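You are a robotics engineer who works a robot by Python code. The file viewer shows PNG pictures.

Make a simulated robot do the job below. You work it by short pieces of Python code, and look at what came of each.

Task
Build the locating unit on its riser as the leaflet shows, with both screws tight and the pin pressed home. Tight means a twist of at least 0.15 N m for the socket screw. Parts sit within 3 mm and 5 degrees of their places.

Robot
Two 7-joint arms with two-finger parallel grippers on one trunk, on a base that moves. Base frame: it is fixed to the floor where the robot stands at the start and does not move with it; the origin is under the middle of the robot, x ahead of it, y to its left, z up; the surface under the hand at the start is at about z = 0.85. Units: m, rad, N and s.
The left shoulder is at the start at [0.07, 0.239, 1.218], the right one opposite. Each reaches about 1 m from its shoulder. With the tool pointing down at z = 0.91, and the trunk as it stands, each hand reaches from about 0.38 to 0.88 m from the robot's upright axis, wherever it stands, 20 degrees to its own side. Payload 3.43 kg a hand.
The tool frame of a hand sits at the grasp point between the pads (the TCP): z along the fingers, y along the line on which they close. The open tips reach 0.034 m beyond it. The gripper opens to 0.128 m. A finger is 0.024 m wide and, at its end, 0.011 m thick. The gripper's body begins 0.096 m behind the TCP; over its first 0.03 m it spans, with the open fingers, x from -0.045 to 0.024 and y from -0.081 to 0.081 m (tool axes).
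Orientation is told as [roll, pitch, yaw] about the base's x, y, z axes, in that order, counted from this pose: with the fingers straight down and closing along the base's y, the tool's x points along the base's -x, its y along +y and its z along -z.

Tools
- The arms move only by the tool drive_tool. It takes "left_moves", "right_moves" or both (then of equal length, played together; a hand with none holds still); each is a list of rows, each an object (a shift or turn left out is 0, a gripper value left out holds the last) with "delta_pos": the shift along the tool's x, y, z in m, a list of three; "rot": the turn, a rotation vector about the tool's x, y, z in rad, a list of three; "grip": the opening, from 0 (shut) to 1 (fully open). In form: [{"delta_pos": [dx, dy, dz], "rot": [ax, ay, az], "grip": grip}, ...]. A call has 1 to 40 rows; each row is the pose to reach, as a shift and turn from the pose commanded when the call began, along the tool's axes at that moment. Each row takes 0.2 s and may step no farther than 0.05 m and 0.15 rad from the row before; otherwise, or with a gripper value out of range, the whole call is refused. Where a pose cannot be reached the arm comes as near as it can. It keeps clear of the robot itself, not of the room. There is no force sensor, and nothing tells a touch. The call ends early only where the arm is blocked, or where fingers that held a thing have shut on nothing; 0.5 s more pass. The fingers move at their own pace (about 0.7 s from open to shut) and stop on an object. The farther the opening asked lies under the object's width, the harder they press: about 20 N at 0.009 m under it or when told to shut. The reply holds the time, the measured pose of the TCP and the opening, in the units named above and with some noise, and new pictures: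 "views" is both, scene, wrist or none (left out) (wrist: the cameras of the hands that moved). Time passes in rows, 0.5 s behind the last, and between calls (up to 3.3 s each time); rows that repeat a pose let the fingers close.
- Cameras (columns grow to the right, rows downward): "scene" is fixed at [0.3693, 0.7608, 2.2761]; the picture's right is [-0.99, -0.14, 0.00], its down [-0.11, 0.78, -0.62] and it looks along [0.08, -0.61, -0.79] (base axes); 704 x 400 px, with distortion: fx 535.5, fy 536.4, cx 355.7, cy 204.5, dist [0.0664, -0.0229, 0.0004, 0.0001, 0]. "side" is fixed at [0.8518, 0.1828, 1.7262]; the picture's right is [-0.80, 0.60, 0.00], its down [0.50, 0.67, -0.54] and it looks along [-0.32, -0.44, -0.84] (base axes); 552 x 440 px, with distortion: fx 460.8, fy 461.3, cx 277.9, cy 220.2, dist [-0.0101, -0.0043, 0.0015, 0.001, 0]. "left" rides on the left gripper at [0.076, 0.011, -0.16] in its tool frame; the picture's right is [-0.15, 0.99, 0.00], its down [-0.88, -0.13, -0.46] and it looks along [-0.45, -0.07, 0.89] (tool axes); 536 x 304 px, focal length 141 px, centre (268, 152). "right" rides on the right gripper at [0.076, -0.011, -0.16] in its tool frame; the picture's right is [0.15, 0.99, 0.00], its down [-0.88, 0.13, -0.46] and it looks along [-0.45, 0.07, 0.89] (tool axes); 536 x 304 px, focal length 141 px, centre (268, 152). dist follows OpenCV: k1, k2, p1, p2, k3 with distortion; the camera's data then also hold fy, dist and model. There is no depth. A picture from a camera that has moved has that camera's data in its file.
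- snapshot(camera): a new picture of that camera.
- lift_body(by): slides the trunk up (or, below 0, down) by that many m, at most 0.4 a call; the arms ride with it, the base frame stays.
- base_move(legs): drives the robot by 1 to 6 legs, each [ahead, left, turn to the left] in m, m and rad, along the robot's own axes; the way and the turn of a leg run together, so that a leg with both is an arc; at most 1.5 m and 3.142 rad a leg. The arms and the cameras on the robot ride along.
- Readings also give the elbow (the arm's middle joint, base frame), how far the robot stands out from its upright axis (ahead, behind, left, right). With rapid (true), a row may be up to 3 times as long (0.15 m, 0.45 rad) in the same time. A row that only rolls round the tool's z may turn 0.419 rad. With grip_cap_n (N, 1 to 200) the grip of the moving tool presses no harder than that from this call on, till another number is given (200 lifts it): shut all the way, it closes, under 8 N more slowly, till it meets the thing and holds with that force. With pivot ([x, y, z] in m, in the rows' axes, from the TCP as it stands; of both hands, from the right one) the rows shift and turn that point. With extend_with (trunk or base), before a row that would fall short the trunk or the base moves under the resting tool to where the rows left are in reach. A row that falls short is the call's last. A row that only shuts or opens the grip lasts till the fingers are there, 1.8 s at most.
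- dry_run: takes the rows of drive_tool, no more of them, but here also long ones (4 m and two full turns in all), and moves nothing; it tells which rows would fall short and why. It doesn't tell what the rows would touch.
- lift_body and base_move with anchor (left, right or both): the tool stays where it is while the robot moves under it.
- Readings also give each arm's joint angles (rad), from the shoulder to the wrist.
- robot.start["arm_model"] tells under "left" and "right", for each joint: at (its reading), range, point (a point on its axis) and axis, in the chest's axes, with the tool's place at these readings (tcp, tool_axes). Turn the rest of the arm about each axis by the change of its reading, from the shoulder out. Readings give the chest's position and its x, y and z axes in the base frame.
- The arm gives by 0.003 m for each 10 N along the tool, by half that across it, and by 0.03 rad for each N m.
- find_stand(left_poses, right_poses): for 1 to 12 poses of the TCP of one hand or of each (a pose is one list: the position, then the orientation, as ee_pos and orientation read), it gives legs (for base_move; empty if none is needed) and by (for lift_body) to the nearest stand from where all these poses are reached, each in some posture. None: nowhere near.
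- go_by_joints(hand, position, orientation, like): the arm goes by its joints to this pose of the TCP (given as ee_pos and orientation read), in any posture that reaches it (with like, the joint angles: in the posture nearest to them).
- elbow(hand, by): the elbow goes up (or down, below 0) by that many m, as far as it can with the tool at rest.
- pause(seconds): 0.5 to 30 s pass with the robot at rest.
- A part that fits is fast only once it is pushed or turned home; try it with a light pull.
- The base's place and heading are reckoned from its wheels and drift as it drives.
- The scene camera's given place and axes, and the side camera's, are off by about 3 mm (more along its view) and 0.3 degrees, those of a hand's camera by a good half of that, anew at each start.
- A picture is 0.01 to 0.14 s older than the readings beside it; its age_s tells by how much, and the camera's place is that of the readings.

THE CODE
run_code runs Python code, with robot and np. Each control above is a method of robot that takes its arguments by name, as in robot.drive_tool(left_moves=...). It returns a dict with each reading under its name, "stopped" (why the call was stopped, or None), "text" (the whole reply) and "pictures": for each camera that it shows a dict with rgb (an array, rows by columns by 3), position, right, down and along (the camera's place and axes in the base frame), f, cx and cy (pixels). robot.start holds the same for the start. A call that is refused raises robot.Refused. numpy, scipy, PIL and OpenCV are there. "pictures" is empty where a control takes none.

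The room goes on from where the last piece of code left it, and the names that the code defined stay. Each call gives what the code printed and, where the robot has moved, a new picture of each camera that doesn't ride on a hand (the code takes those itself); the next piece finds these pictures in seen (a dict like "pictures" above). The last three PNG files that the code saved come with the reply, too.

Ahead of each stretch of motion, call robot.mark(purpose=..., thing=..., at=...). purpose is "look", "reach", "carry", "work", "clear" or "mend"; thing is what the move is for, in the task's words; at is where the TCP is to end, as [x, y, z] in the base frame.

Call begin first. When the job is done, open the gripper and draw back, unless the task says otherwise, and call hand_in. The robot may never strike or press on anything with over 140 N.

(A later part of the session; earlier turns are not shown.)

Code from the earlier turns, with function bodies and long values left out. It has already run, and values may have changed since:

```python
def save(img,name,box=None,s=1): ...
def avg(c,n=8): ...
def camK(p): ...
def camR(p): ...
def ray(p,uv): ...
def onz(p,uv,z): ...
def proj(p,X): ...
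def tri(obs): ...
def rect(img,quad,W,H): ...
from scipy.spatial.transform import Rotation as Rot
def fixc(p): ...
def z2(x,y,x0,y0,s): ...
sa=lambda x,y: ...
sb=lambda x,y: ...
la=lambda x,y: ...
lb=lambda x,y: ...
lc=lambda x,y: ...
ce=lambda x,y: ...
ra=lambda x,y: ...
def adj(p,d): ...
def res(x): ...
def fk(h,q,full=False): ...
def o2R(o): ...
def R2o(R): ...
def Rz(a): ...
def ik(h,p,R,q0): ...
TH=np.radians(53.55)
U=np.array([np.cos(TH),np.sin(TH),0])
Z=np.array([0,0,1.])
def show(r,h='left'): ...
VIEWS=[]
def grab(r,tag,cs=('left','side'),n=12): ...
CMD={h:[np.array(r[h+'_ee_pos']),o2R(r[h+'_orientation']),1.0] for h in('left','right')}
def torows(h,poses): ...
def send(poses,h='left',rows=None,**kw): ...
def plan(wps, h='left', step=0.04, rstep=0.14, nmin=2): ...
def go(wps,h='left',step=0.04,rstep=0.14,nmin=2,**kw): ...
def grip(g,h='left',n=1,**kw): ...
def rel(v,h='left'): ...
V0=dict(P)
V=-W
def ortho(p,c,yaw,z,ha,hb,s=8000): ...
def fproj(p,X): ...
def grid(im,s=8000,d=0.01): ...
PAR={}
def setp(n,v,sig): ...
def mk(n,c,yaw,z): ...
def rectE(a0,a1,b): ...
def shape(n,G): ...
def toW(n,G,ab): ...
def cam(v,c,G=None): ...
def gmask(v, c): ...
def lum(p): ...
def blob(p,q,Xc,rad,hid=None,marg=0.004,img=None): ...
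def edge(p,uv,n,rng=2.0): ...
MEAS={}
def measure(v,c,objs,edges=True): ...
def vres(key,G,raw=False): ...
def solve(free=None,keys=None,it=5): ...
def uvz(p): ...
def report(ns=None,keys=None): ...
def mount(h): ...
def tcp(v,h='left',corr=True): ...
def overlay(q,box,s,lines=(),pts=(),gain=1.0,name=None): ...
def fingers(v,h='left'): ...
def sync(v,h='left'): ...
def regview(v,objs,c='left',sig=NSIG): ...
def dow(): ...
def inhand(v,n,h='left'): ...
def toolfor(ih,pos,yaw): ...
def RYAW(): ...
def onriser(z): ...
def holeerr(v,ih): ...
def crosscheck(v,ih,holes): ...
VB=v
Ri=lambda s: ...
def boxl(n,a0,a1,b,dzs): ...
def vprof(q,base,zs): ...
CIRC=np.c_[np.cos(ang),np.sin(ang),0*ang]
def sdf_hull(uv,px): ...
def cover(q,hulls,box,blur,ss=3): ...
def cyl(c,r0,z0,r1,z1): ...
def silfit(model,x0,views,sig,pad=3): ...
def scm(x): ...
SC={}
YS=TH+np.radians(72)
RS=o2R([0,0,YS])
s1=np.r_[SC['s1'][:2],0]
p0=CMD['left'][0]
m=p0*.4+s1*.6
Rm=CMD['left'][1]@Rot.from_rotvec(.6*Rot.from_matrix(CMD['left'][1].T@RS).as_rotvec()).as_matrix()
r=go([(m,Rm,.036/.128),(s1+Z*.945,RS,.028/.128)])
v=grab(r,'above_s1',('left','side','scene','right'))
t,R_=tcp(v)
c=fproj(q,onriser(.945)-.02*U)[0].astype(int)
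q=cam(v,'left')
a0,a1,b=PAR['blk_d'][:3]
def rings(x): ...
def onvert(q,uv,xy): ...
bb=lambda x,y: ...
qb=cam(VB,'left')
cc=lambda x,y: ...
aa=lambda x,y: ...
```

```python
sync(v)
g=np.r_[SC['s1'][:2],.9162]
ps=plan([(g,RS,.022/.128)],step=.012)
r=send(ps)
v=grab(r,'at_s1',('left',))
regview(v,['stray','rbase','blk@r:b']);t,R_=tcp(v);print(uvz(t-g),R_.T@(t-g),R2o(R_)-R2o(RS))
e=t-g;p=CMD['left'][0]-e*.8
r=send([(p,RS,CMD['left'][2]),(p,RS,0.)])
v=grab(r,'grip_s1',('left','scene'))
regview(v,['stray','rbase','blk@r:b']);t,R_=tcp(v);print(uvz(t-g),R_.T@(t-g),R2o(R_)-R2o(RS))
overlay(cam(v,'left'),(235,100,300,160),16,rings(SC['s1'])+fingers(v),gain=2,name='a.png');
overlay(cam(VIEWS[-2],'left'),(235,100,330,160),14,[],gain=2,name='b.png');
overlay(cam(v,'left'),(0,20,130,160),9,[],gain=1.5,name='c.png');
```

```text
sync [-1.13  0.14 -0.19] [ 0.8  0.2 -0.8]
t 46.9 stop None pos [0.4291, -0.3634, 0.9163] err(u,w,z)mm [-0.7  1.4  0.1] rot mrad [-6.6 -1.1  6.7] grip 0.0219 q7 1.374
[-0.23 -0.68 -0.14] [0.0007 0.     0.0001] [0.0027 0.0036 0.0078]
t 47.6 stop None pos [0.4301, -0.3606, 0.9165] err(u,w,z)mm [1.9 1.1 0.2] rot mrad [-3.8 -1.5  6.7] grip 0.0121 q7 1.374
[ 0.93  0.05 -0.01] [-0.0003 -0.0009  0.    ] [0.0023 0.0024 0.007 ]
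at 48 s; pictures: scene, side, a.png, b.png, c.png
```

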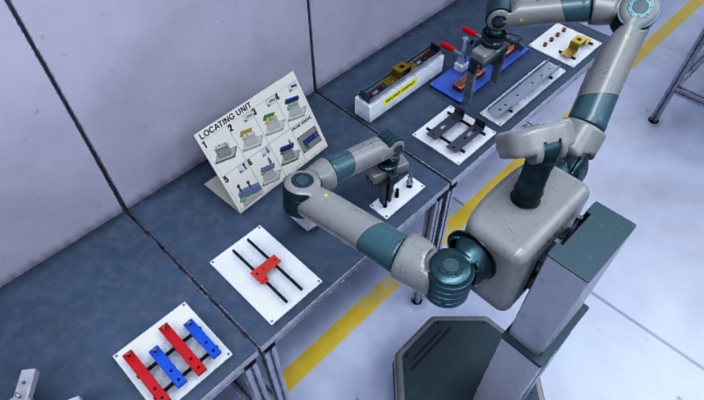

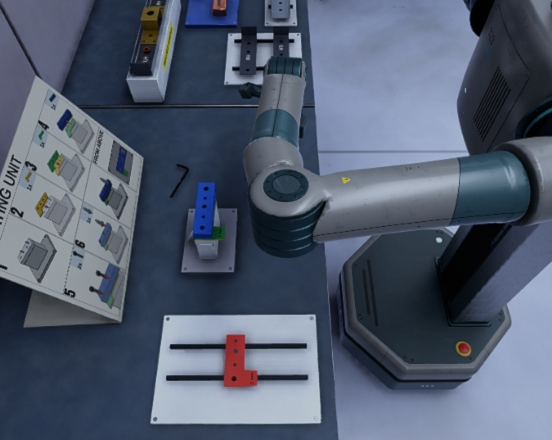

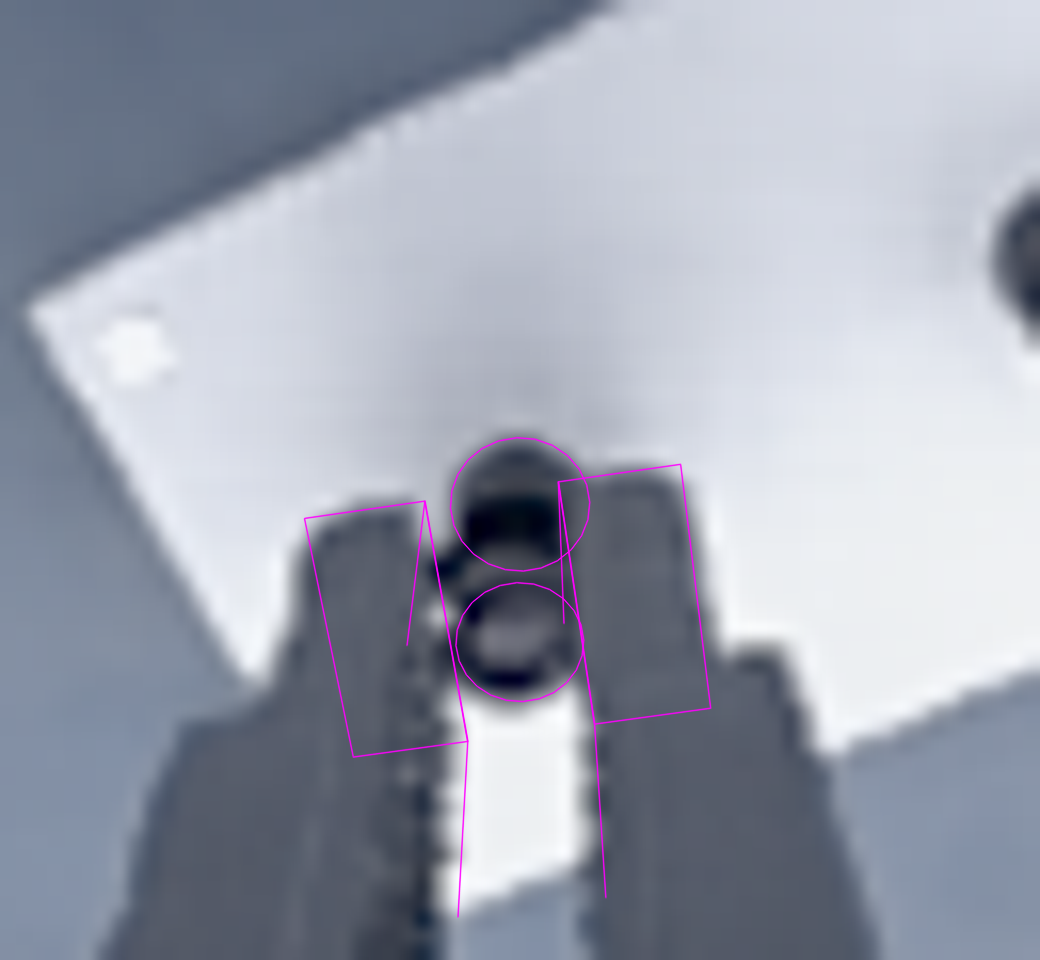

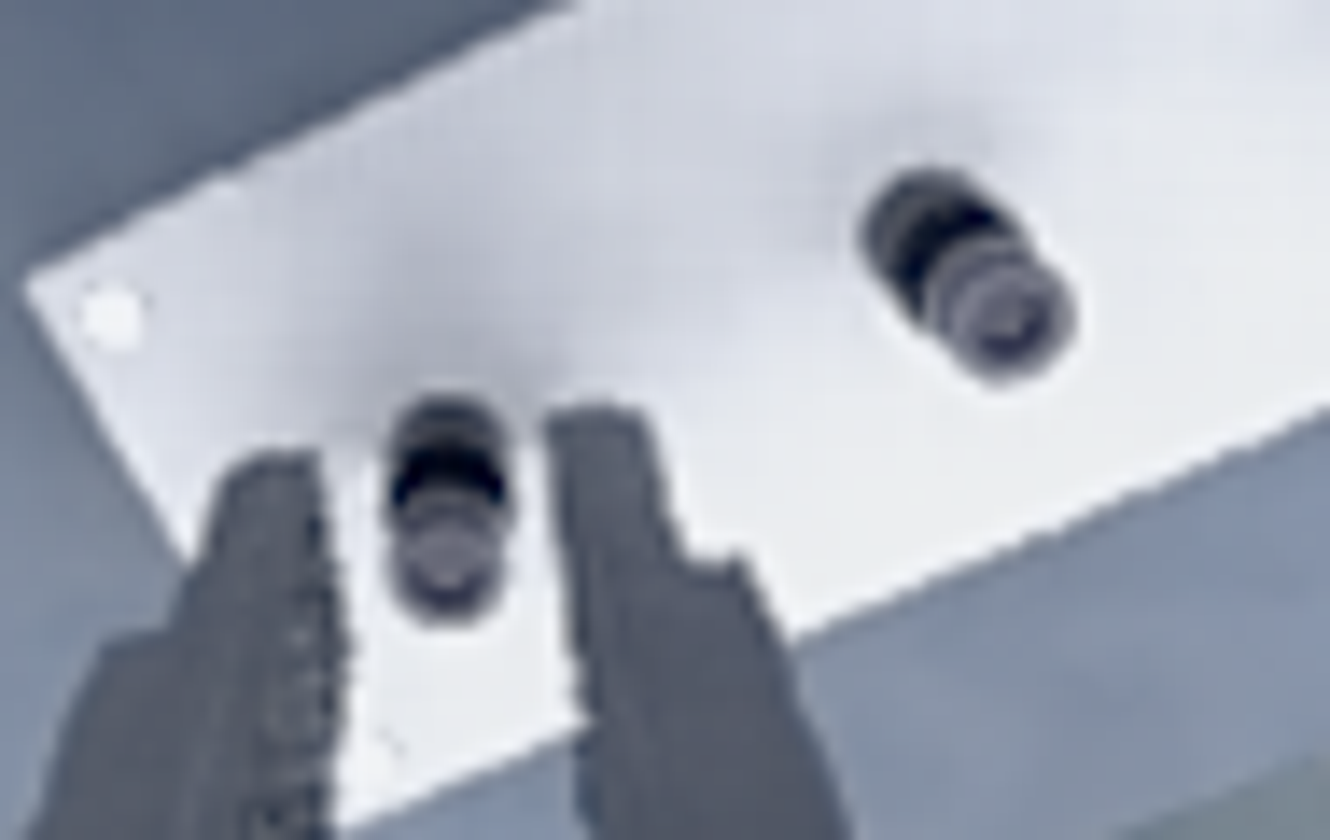

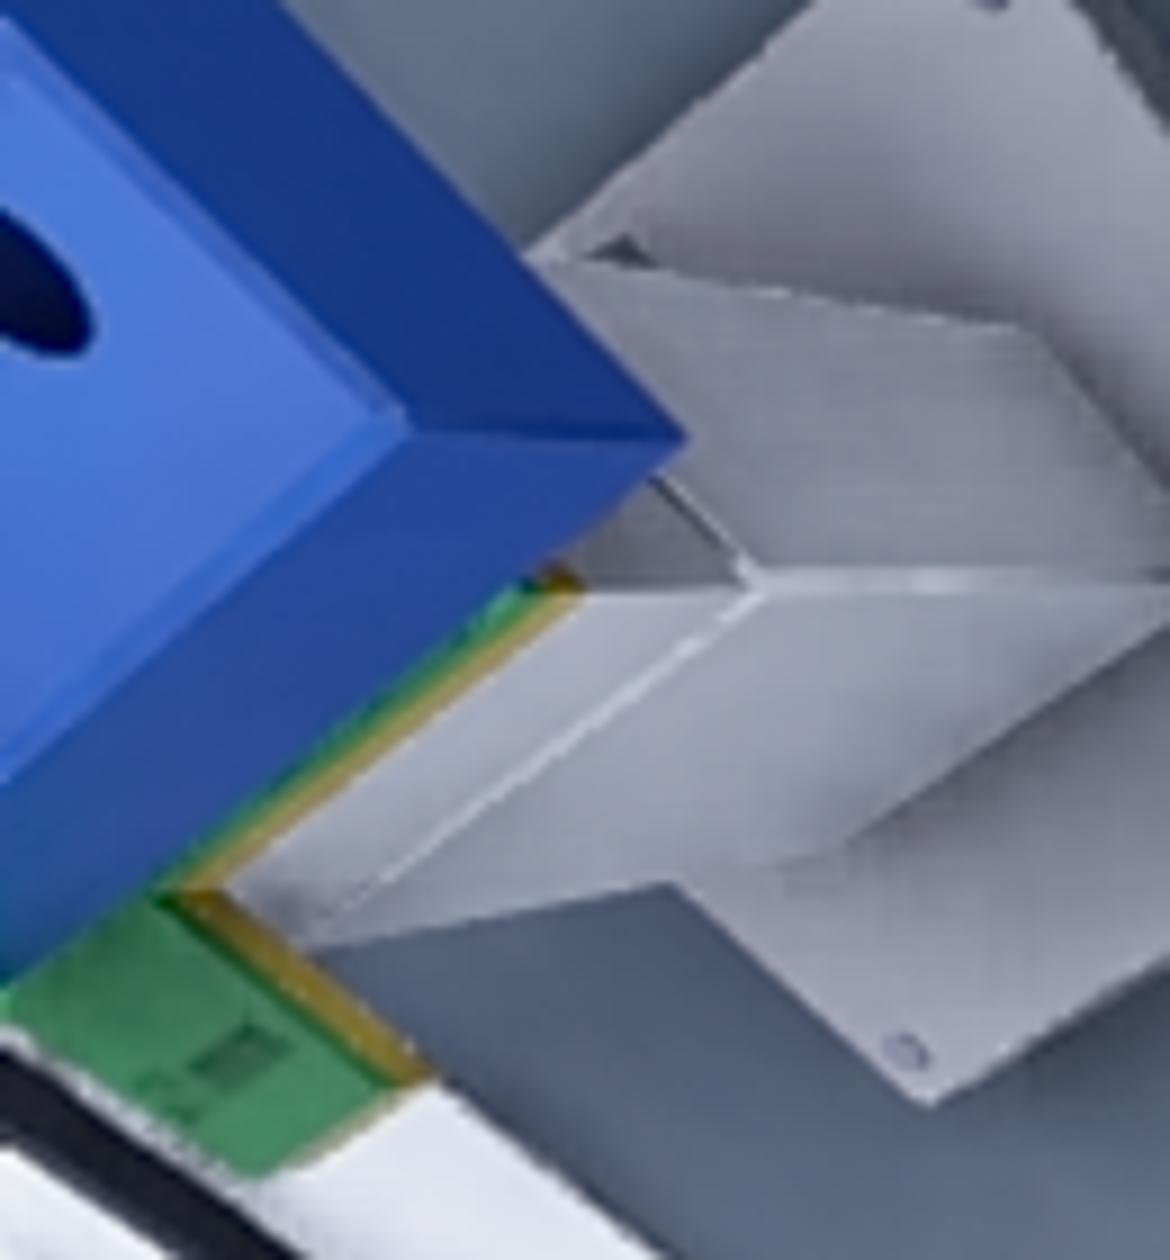

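```python
sync(v);VS1=v
t,R_=tcp(v);zt_pick=t[2]
def hole(a): 
    h=(toW('blk@r',PAR,[a,0])[0]+toW('riser',PAR,[a,0])[0])/2;h[2]=0;return h
H1=hole(.025);YW=TH+np.pi+.3;RW=o2R([0,0,YW])
robot.mark(purpose='carry',thing='first screw',at=[float(H1[0]),float(H1[1]),1.001])
p0,Rs,_=CMD['left'];rv=Rot.from_matrix(Rs.T@RW).as_rotvec();print(rv)
Ri=lambda s:Rs@Rot.from_rotvec(rv*s).as_matrix()
m=p0*.6+H1*.4;m[2]=1.04
ps=plan([(p0+Z*.025,None,None),(p0+Z*.045,Ri(.02),None),(m,Ri(.45),None),(H1+Z*1.05,Ri(.97),None),(H1+Z*1.037,RW,None)],step=.03)
r=send(ps)
v=grab(r,'s1_hover',('left','side','scene','right'))
REG=['rbase','blk@r:b','tray','stray']
regview(v,REG);t,R_=tcp(v);print(uvz(t-CMD['left'][0]),R2o(R_)-R2o(RW));report(['he_left'],[(v['tag'],'left')])
def axisl(v,zs=(.026,.034,.064)):
    t,R=tcp(v);return [t+R@[0,0,z] for z in zs]
overlay(cam(v,'left'),(235,95,300,165),14,[],axisl(v),gain=2,name='a.png');
overlay(cam(v,'side'),(175,180,235,245),14,[],axisl(v),gain=2,name='b.png');
overlay(cam(v,'scene'),(285,160,335,215),16,[],axisl(v),gain=1.6,name='c.png');
```

```text
sync [ 0.75 -0.49 -0.12] [-3.3  0.5  7. ]
[ 0.0039  0.0012 -2.178 ]
t 52.1 stop None pos [0.6829, -0.2893, 1.0367] err(u,w,z)mm [-0.5  0.9 -0.3] rot mrad [ 3.2  3.1 -6. ] grip 0.0121 q7 2.859
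[-1.25 -0.88 -0.03] [-0.0041  0.0014 -0.0054]
he_left [ 1.56  0.04  0.66 -1.28  0.37  0.57] +- [0.21 0.3  0.4  0.67 0.69 0.94]
('s1_hover', 'left') [('rbaseE', 31, 0.15), ('rbaseB', 1, 0.18), ('trayE', 21, 0.15), ('trayB', 1, 0.11), ('strayE', 13, 0.06)]
at 52 s; pictures: scene, side, a.png, b.png, c.png
```

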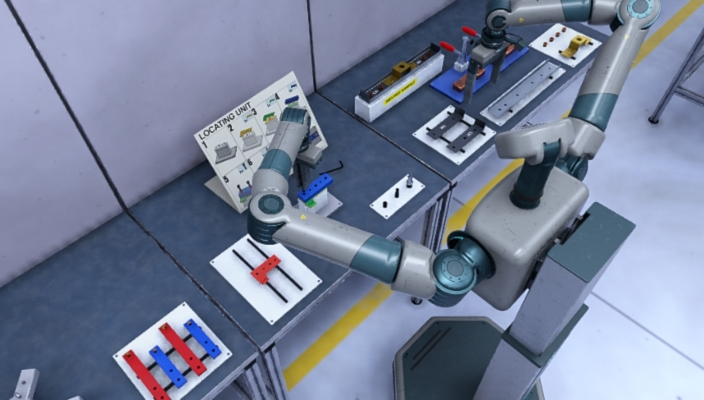

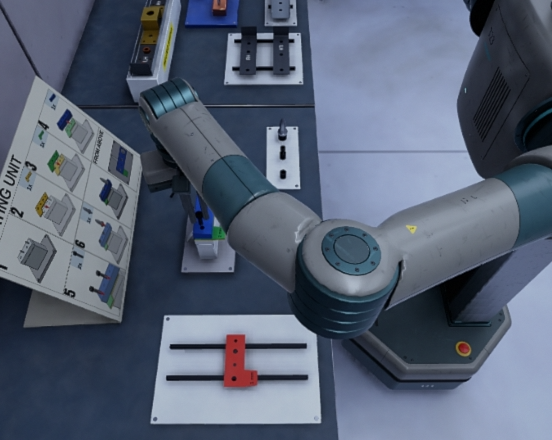

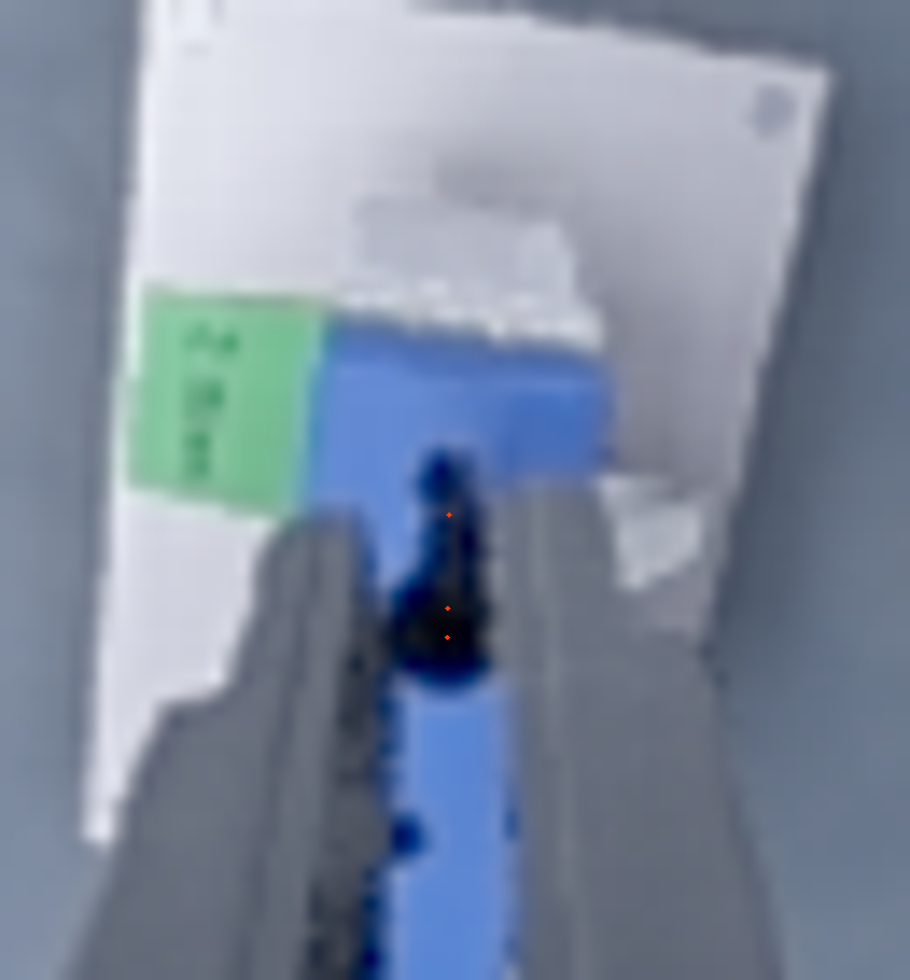

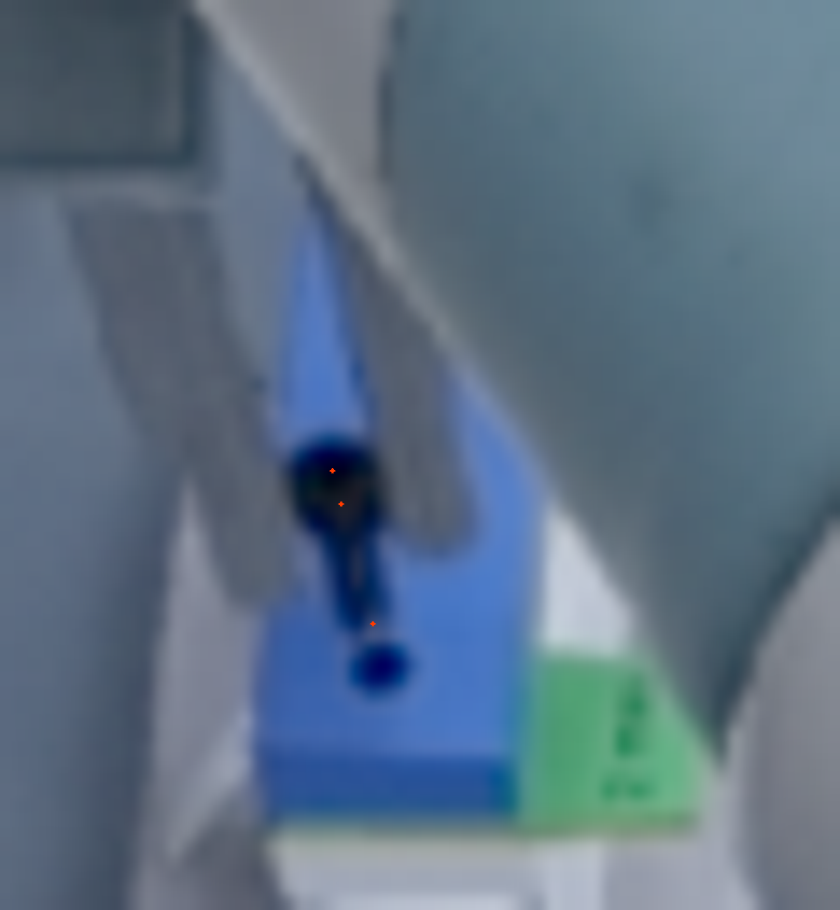

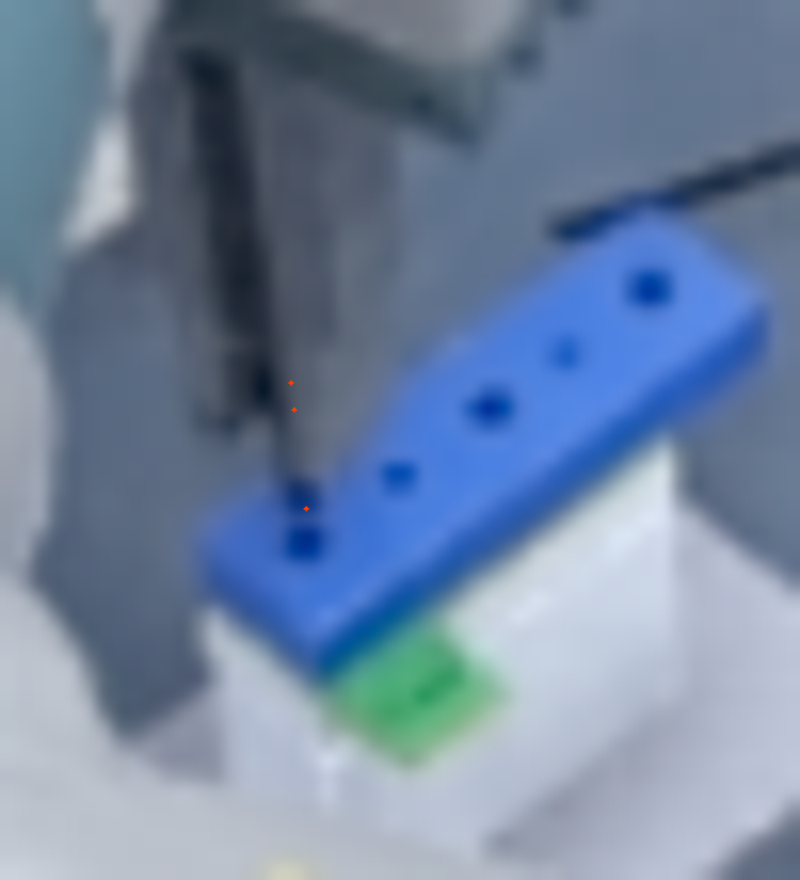

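```python
sync(v);TIP=np.array([0.0001,0.0005,.062])
def tiperr(v,H):
    t,R=tcp(v);e=t+R@TIP-H;print('tip',uvz(e),'head',uvz(t+R@[0,0,.03]-H),'ori',np.round(R2o(R),4));return e
tiperr(v,H1)
p=H1+Z*.966-RW@TIP
r=go([(p,RW,None)],step=.005)
v=grab(r,'s1_mouth',('left','side','scene'))
regview(v,REG);e=tiperr(v,H1)
overlay(cam(v,'left'),(235,95,300,165),12,[],axisl(v,(.026,.034,.062)),gain=2,name='a.png');
overlay(cam(v,'side'),(185,200,220,240),22,[],axisl(v,(.026,.034,.062))+[H1+Z*.963],gain=2,name='b.png');
overlay(cam(v,'scene'),(290,175,320,205),24,[],axisl(v,(.026,.034,.062))+[H1+Z*.963],gain=1.6,name='c.png');
```

```text
sync [-1.25 -0.88 -0.03] [ 2.7  3.4 -5.4]
tip [ -1.    -1.06 974.97] head [  -1.25   -0.75 1006.97] ori [-0.0041  0.0014 -1.9123]
t 53.1 stop None pos [0.6828, -0.2876, 1.0303] err(u,w,z)mm [1.1 0.3 2.3] rot mrad [-6.3  3.3  1. ] grip 0.0121 q7 2.871
tip [  0.09  -0.62 966.77] head [  0.    -0.13 998.77] ori [-0.0001 -0.0052 -1.9042]
at 53 s; pictures: scene, side, a.png, b.png, c.png
```

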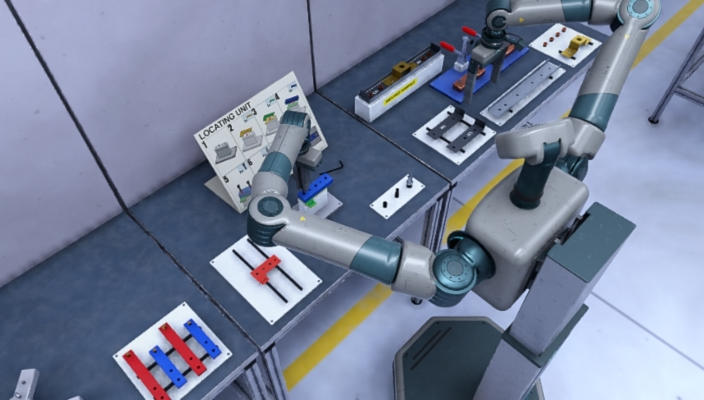

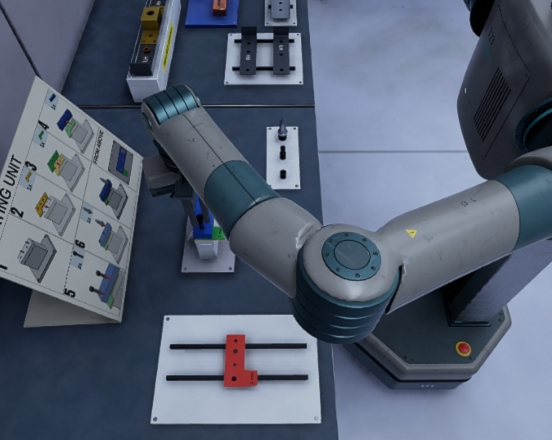

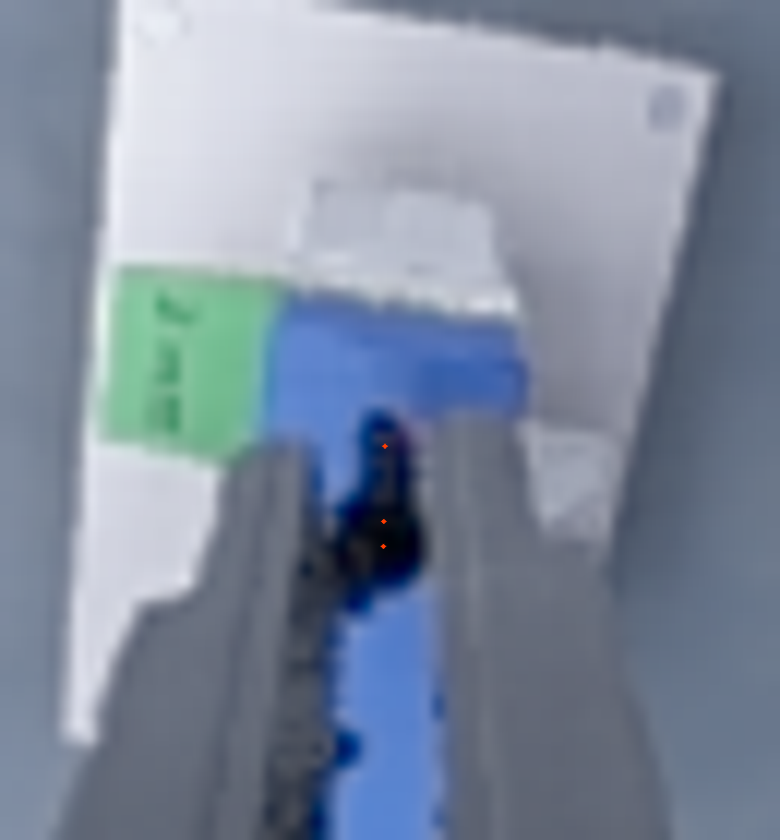

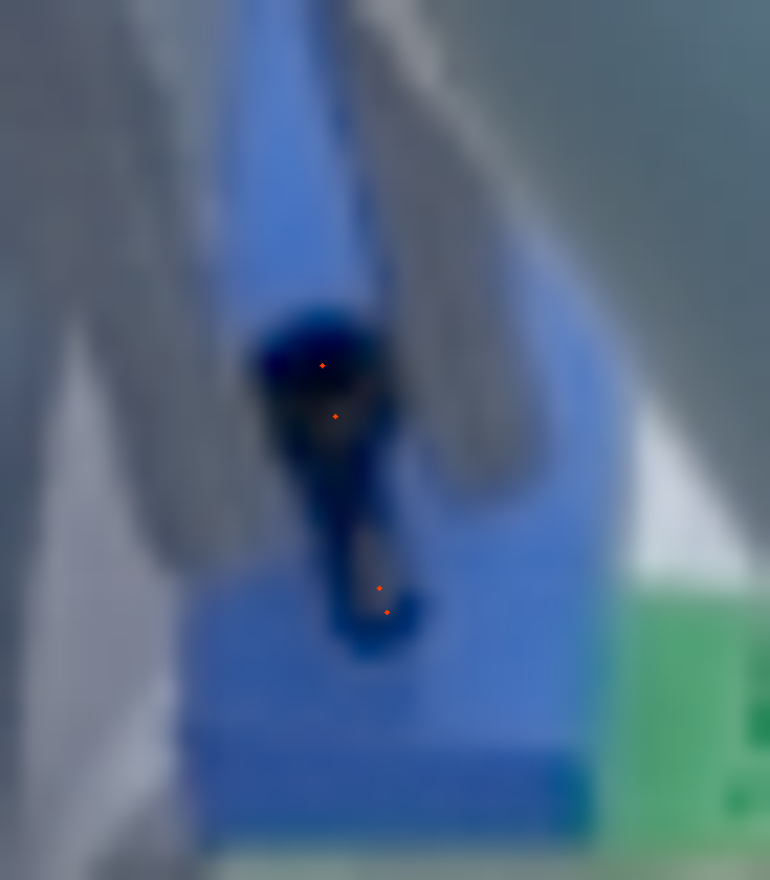

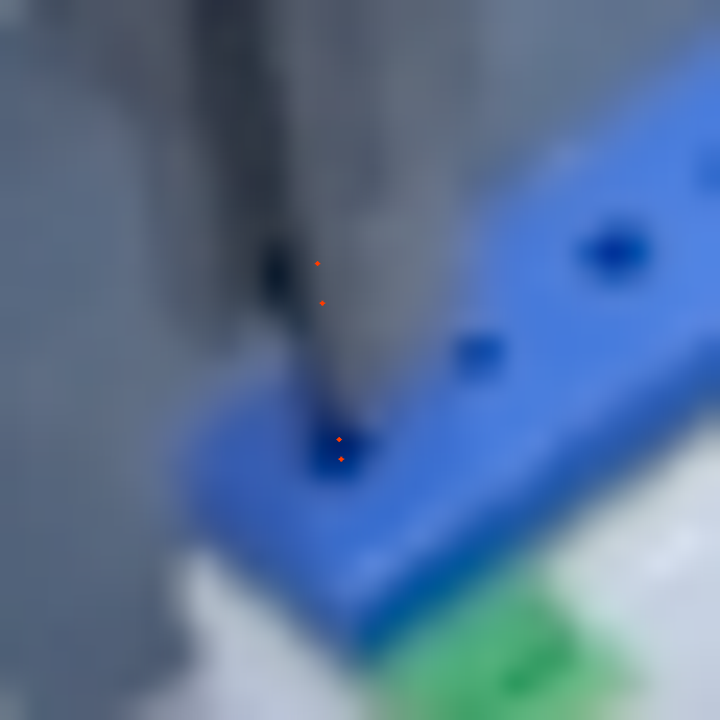

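```python
sync(v)
p=CMD['left'][0]+.0005*V
r=go([(p-Z*.004,None,None),(p-Z*.012,None,None)],step=.004)
if r['left_ee_pos'][2]-CMD['left'][0][2]<.003:
    r=go([(p-Z*.031,None,None)],step=.005)
v=grab(r,'s1_in',('left','side','scene'))
regview(v,REG);e=tiperr(v,H1);print(CMD['left'][0][2]-.062)
overlay(cam(v,'left'),(235,95,300,165),12,[],axisl(v,(.026,.034)),gain=2,name='a.png');
overlay(cam(v,'side'),(185,200,220,240),22,[],axisl(v,(.026,.034))+[H1+Z*.963],gain=2,name='b.png');
print(r['text'])
```

```text
sync [ 0.39 -0.54  0.77] [-4.8  1.8  2.8]
t 54.2 stop None pos [0.6823, -0.2877, 1.016] err(u,w,z)mm [ 0.3 -0.1 -0.8] rot mrad [-1.5  1.4 -1.8] grip 0.0121 q7 2.875
t 55.5 stop None pos [0.6824, -0.2873, 1.0014] err(u,w,z)mm [ 0.7 -0.2  3.6] rot mrad [ 3.2 -6.5 -1.8] grip 0.0121 q7 2.878
tip [  0.31  -0.63 939.92] head [  0.14  -0.05 971.92] ori [ 0.0033 -0.0034 -1.9046]
0.9357688864920839
clock: 55.5
left_ee_pos: [0.6824, -0.2873, 1.0014]
left_orientation: [0.005, 0.0, -1.906]
left_grip_width: 0.0121
left_joint angles: [1.731, 0.572, -1.754, 1.592, -1.443, 1.468, 2.878]
left_elbow: [0.6723, 0.0531, 1.2697]
right_ee_pos: [0.1657, -0.6143, 1.1969]
right_orientation: [0.002, 0.001, -0.642]
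right_grip_width: 0.1283
right_joint angles: [-0.199, 2.213, 0.415, 2.072, -0.941, 1.405, -2.492]
right_elbow: [-0.1704, -0.5898, 1.4707]
left joints allow a turn about the tool's z of: [5.76, -0.175]
trunk travel left (down, up): [-0.694, 0.246]
robot x, y, heading: [0.0492, -0.0412, -0.639]
stands out: [0.725, 0.299, 0.522, 0.664]
chest position: [0.0524, -0.0395, 1.2135]
chest axes: [[0.8013, -0.5982, -0.0027], [0.5983, 0.8013, 0.0007], [0.0017, -0.0022, 1.0]]
at 55 s; pictures: scene, side, a.png, b.png
```

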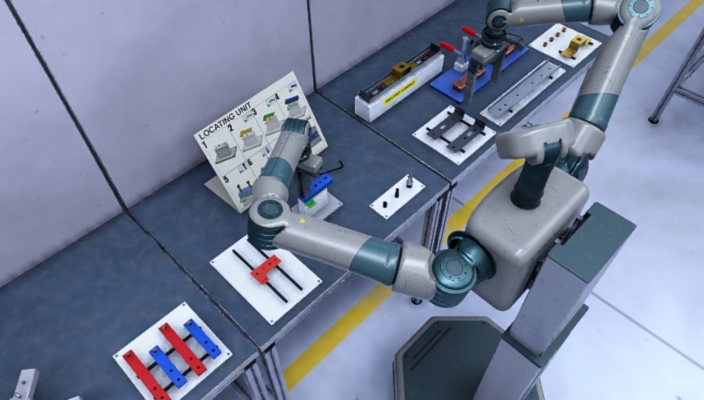

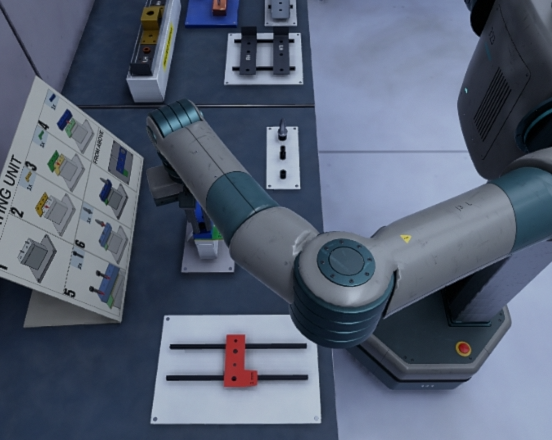

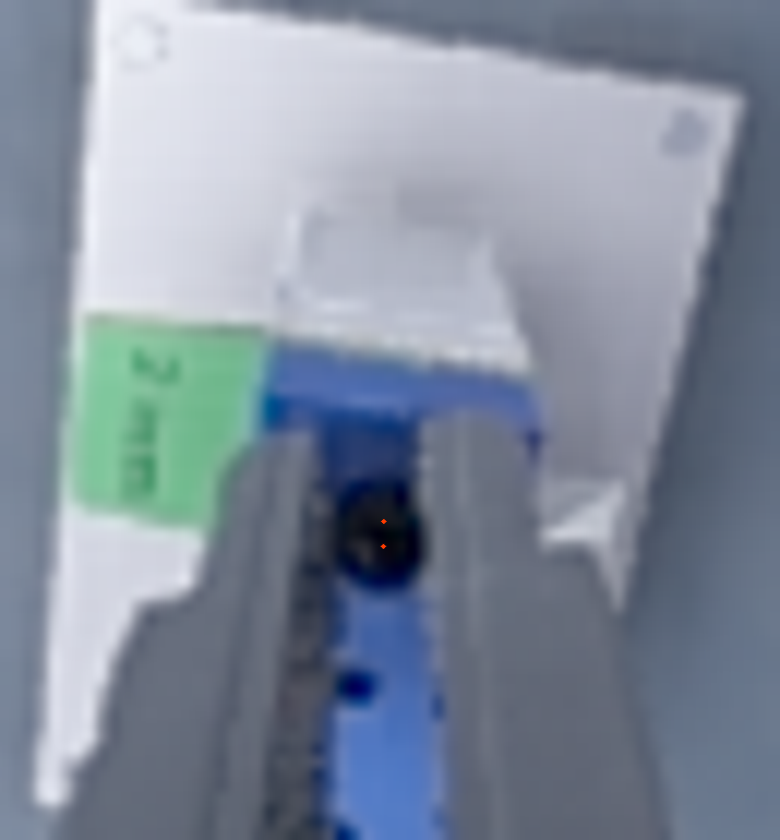

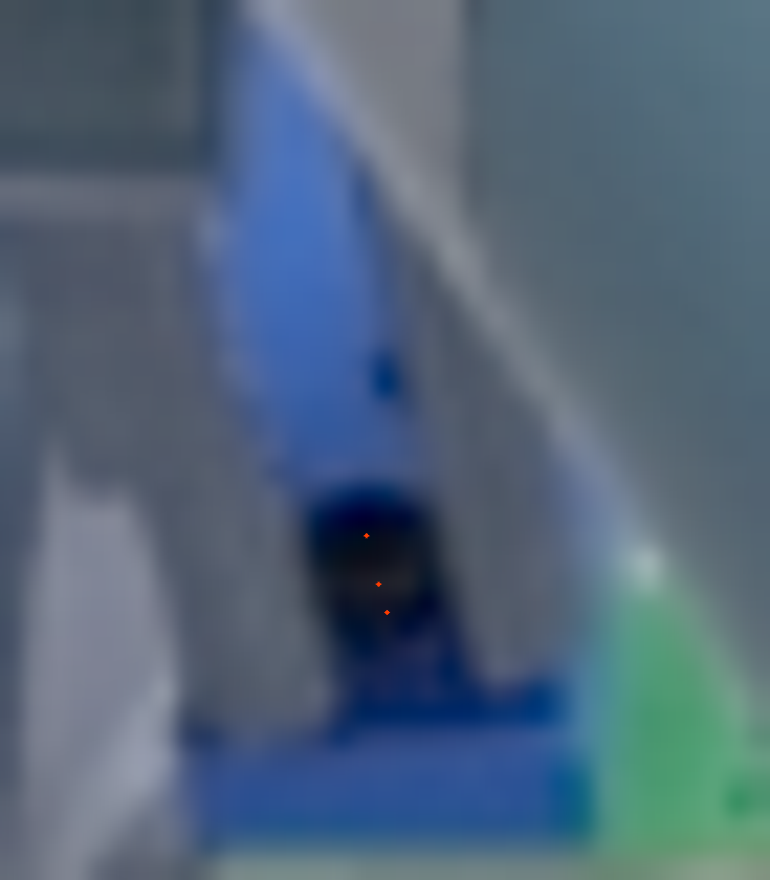

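```python
def roll(a,n=None,dz=0,pre=(),post=(),g=None,**kw):
    p0,R0_,g0=CMD['left'];g=g0 if g is None else g;n=n or int(np.ceil(abs(a)/.41))
    rows=[{'delta_pos':[0,0,0],'rot':[0,0,0],'grip':float(x)} for x in pre]
    rows+=[{'delta_pos':[0,0,float(dz*i/n)],'rot':[0,0,float(a*i/n)],'grip':float(g)} for i in range(1,n+1)]
    rows+=[{'delta_pos':[0,0,float(dz)],'rot':[0,0,float(a)],'grip':float(x)} for x in post]
    return send([(p0+R0_@[0,0,dz],R0_@Rz(a),rows[-1]['grip'])],rows=rows,**kw)
robot.mark(purpose='work',thing='first screw',at=[float(H1[0]),float(H1[1]),0.998])
r=roll(5.6)
v=grab(r,'s1_t1',('left','side','scene'))
regview(v,REG);e=tiperr(v,H1);report(['he_left'],[(v['tag'],'left')])
overlay(cam(v,'left'),(235,95,300,165),12,[],axisl(v,(.026,.034)),gain=2,name='a.png');
overlay(cam(v,'side'),(185,200,220,240),22,[],axisl(v,(.026,.034))+[H1+Z*.963],gain=2,name='b.png');
print(r['left_joint angles'])
```

```text
t 58.8 stop None pos [0.682, -0.286, 0.9997] err(u,w,z)mm [ 1.5 -1.3  1.9] rot mrad [ 0.1 -3.5 -1. ] grip 0.012 q7 -2.714
tip [  0.6   -0.18 938.06] head [  0.19   0.16 970.06] ori [ 0.0009 -0.0048 -1.2196]
he_left [ 1.56  0.04  0.66 -1.28  0.37  0.57] +- [0.21 0.3  0.4  0.67 0.69 0.94]
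('s1_t1', 'left') [('rbaseE', 35, 0.15), ('rbaseB', 3, 0.06), ('trayE', 26, 0.07), ('trayB', 2, 0.13), ('strayE', 48, 0.13), ('strayB', 3, 0.1)]
[1.653, 0.579, -1.621, 1.59, -1.506, 1.559, -2.714]
at 59 s; pictures: scene, side, a.png, b.png
```

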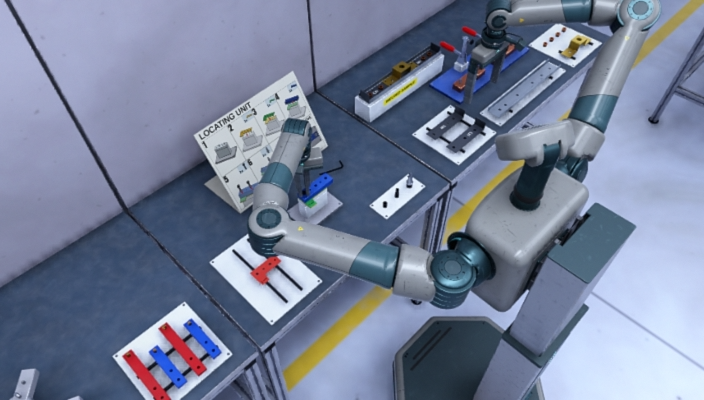

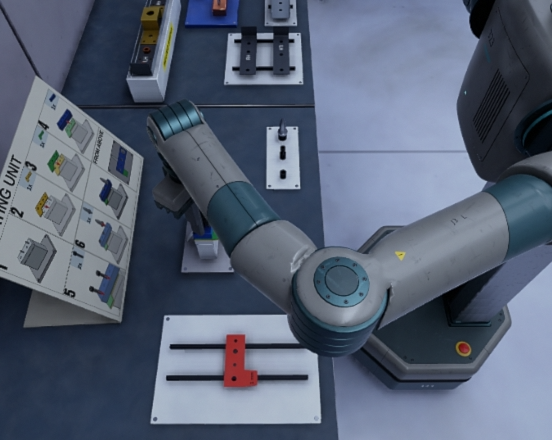

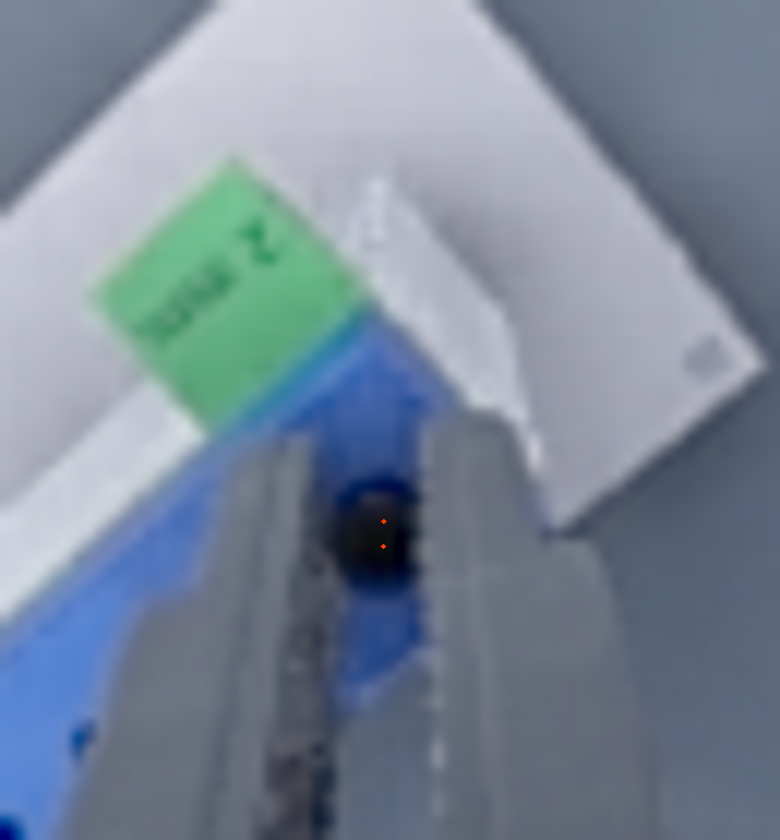

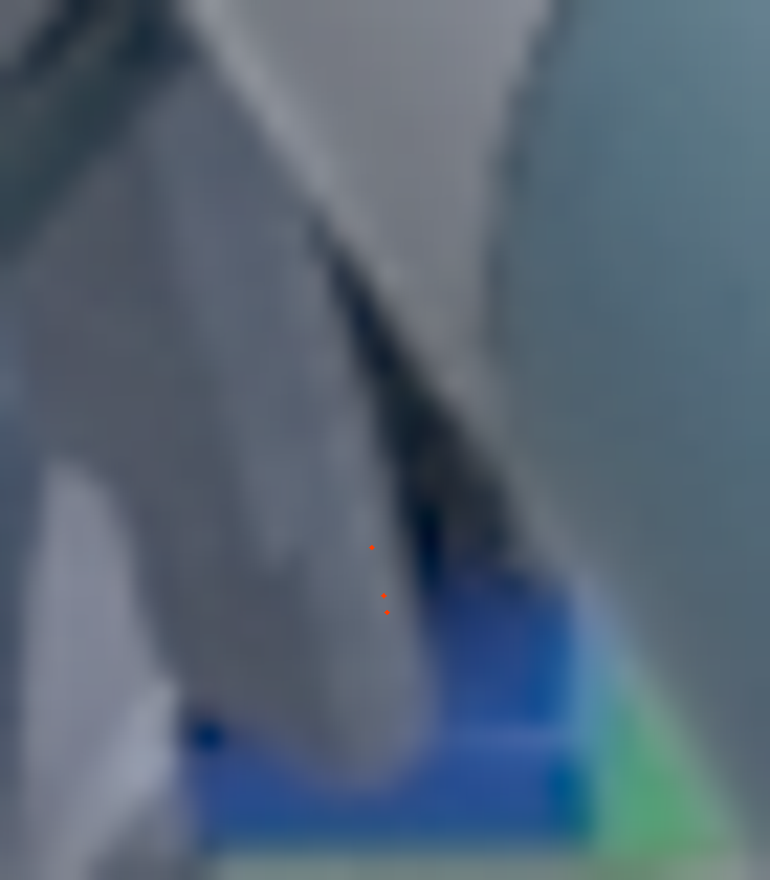

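```python
OS=.020/.128
def rewind(a,dp=np.zeros(3)):
    p0,R0_,g0=CMD['left'];n=int(np.ceil(abs(a)/.41));d=[float(x) for x in R0_.T@dp]
    rows=[{'delta_pos':d,'rot':[0,0,0],'grip':OS},{'delta_pos':d,'rot':[0,0,0],'grip':OS}]
    rows+=[{'delta_pos':d,'rot':[0,0,float(-a*i/n)],'grip':OS} for i in range(1,n+1)]
    return send([(p0+dp,R0_@Rz(-a),OS)],rows=rows)
def look(r,tag,H,cs=('left',)):
    v=grab(r,tag,cs);regview(v,REG);t,R=tcp(v);print('   ',tag,'head axis',uvz(t+R@[0,0,.03]-H),'tcp z',round(t[2],4),'ori',np.round(R2o(R),4),'rot err',np.round(Rot.from_matrix(R@CMD['left'][1].T).as_rotvec()*1e3,1));return v
p=CMD['left'][0]+Z*.0025
r=send([(p,CMD['left'][1],0.),(p,CMD['left'][1],OS)])
r=roll(-5.62)
v=look(r,'s1_w1',H1,('left','side'))
overlay(cam(v,'left'),(245,115,290,160),20,[],[],gain=2.4,name='a.png');
overlay(cam(v,'side'),(185,205,220,240),22,[],[H1+Z*.963],gain=2,name='b.png');
```

```text
t 59.5 stop None pos [0.6813, -0.287, 0.9999] err(u,w,z)mm [ 0.3 -1.3 -0.4] rot mrad [ 1.1 -3.2 -1. ] grip 0.0201 q7 -2.71
t 62.9 stop None pos [0.682, -0.2876, 0.9989] err(u,w,z)mm [ 0.2 -0.4 -1.4] rot mrad [ 1.  -3.7 -4.8] grip 0.0201 q7 2.897
    s1_w1 head axis [  0.41   0.36 969.19] tcp z 0.9992 ori [ 0.003  -0.0034 -1.8856] rot err [ 0.7 -3.6 -1.4]
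at 63 s; pictures: scene, side, a.png, b.png
```

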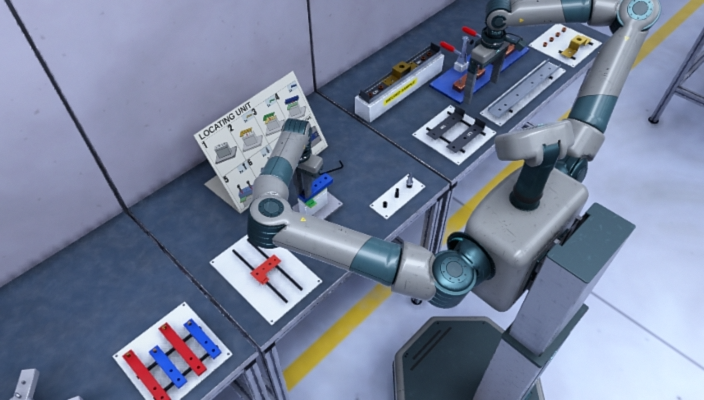

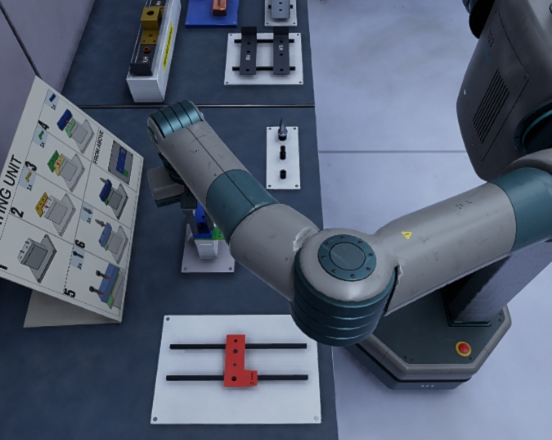

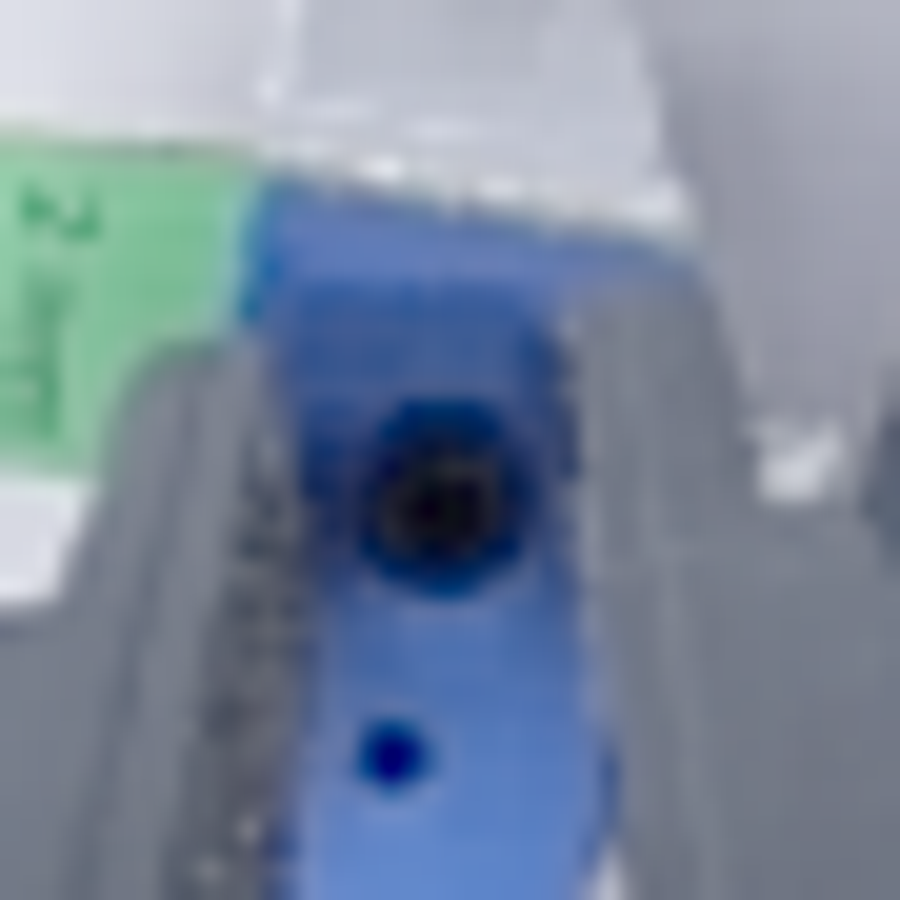

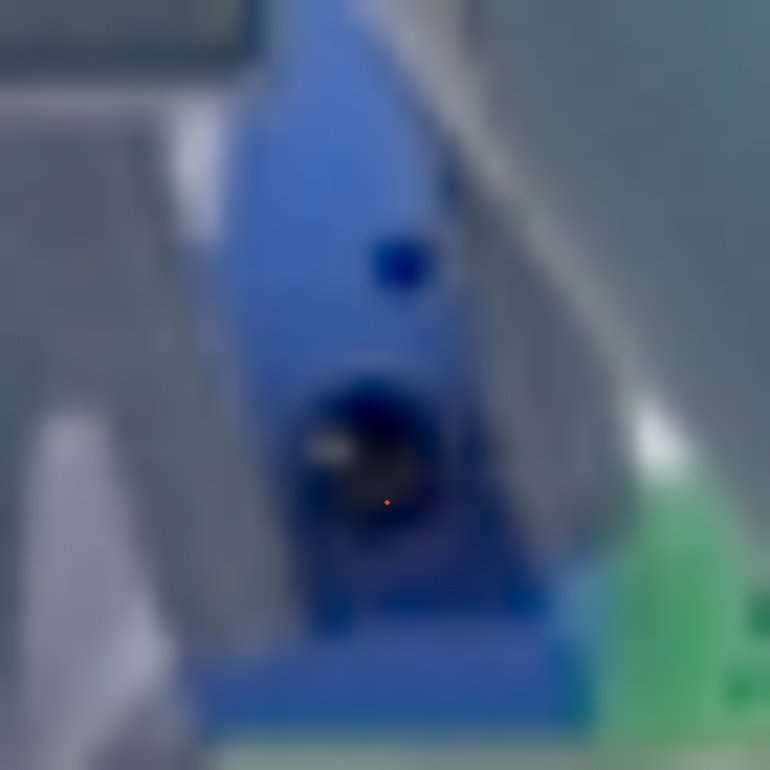

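```python
r=send([(CMD['left'][0]+Z*.0006,CMD['left'][1],0.)]*2)
v=look(r,'s1_g2',H1)
r=roll(5.65)
v=look(r,'s1_t2',H1,('left','side'))
overlay(cam(v,'left'),(245,115,290,160),20,[],[],gain=2.4,name='a.png');
```

```text
t 63.6 stop None pos [0.6823, -0.288, 0.9991] err(u,w,z)mm [ 0.   0.1 -1.8] rot mrad [ 2.9 -4.4 -2.8] grip 0.0122 q7 2.897
    s1_g2 head axis [  0.39  -0.02 969.32] tcp z 0.9993 ori [ 0.003  -0.0014 -1.8845] rot err [ 2.5 -4.2 -0.3]
t 67.0 stop None pos [0.6822, -0.2877, 0.9985] err(u,w,z)mm [ 0.2 -0.2 -2.4] rot mrad [ 3.2 -0.2 -4. ] grip 0.0122 q7 -2.747
    s1_t2 head axis [  0.24   0.28 968.63] tcp z 0.9986 ori [-0.002  -0.001  -1.2534] rot err [ 3.2 -0.2 -2.4]
at 67 s; pictures: scene, side, a.png
```

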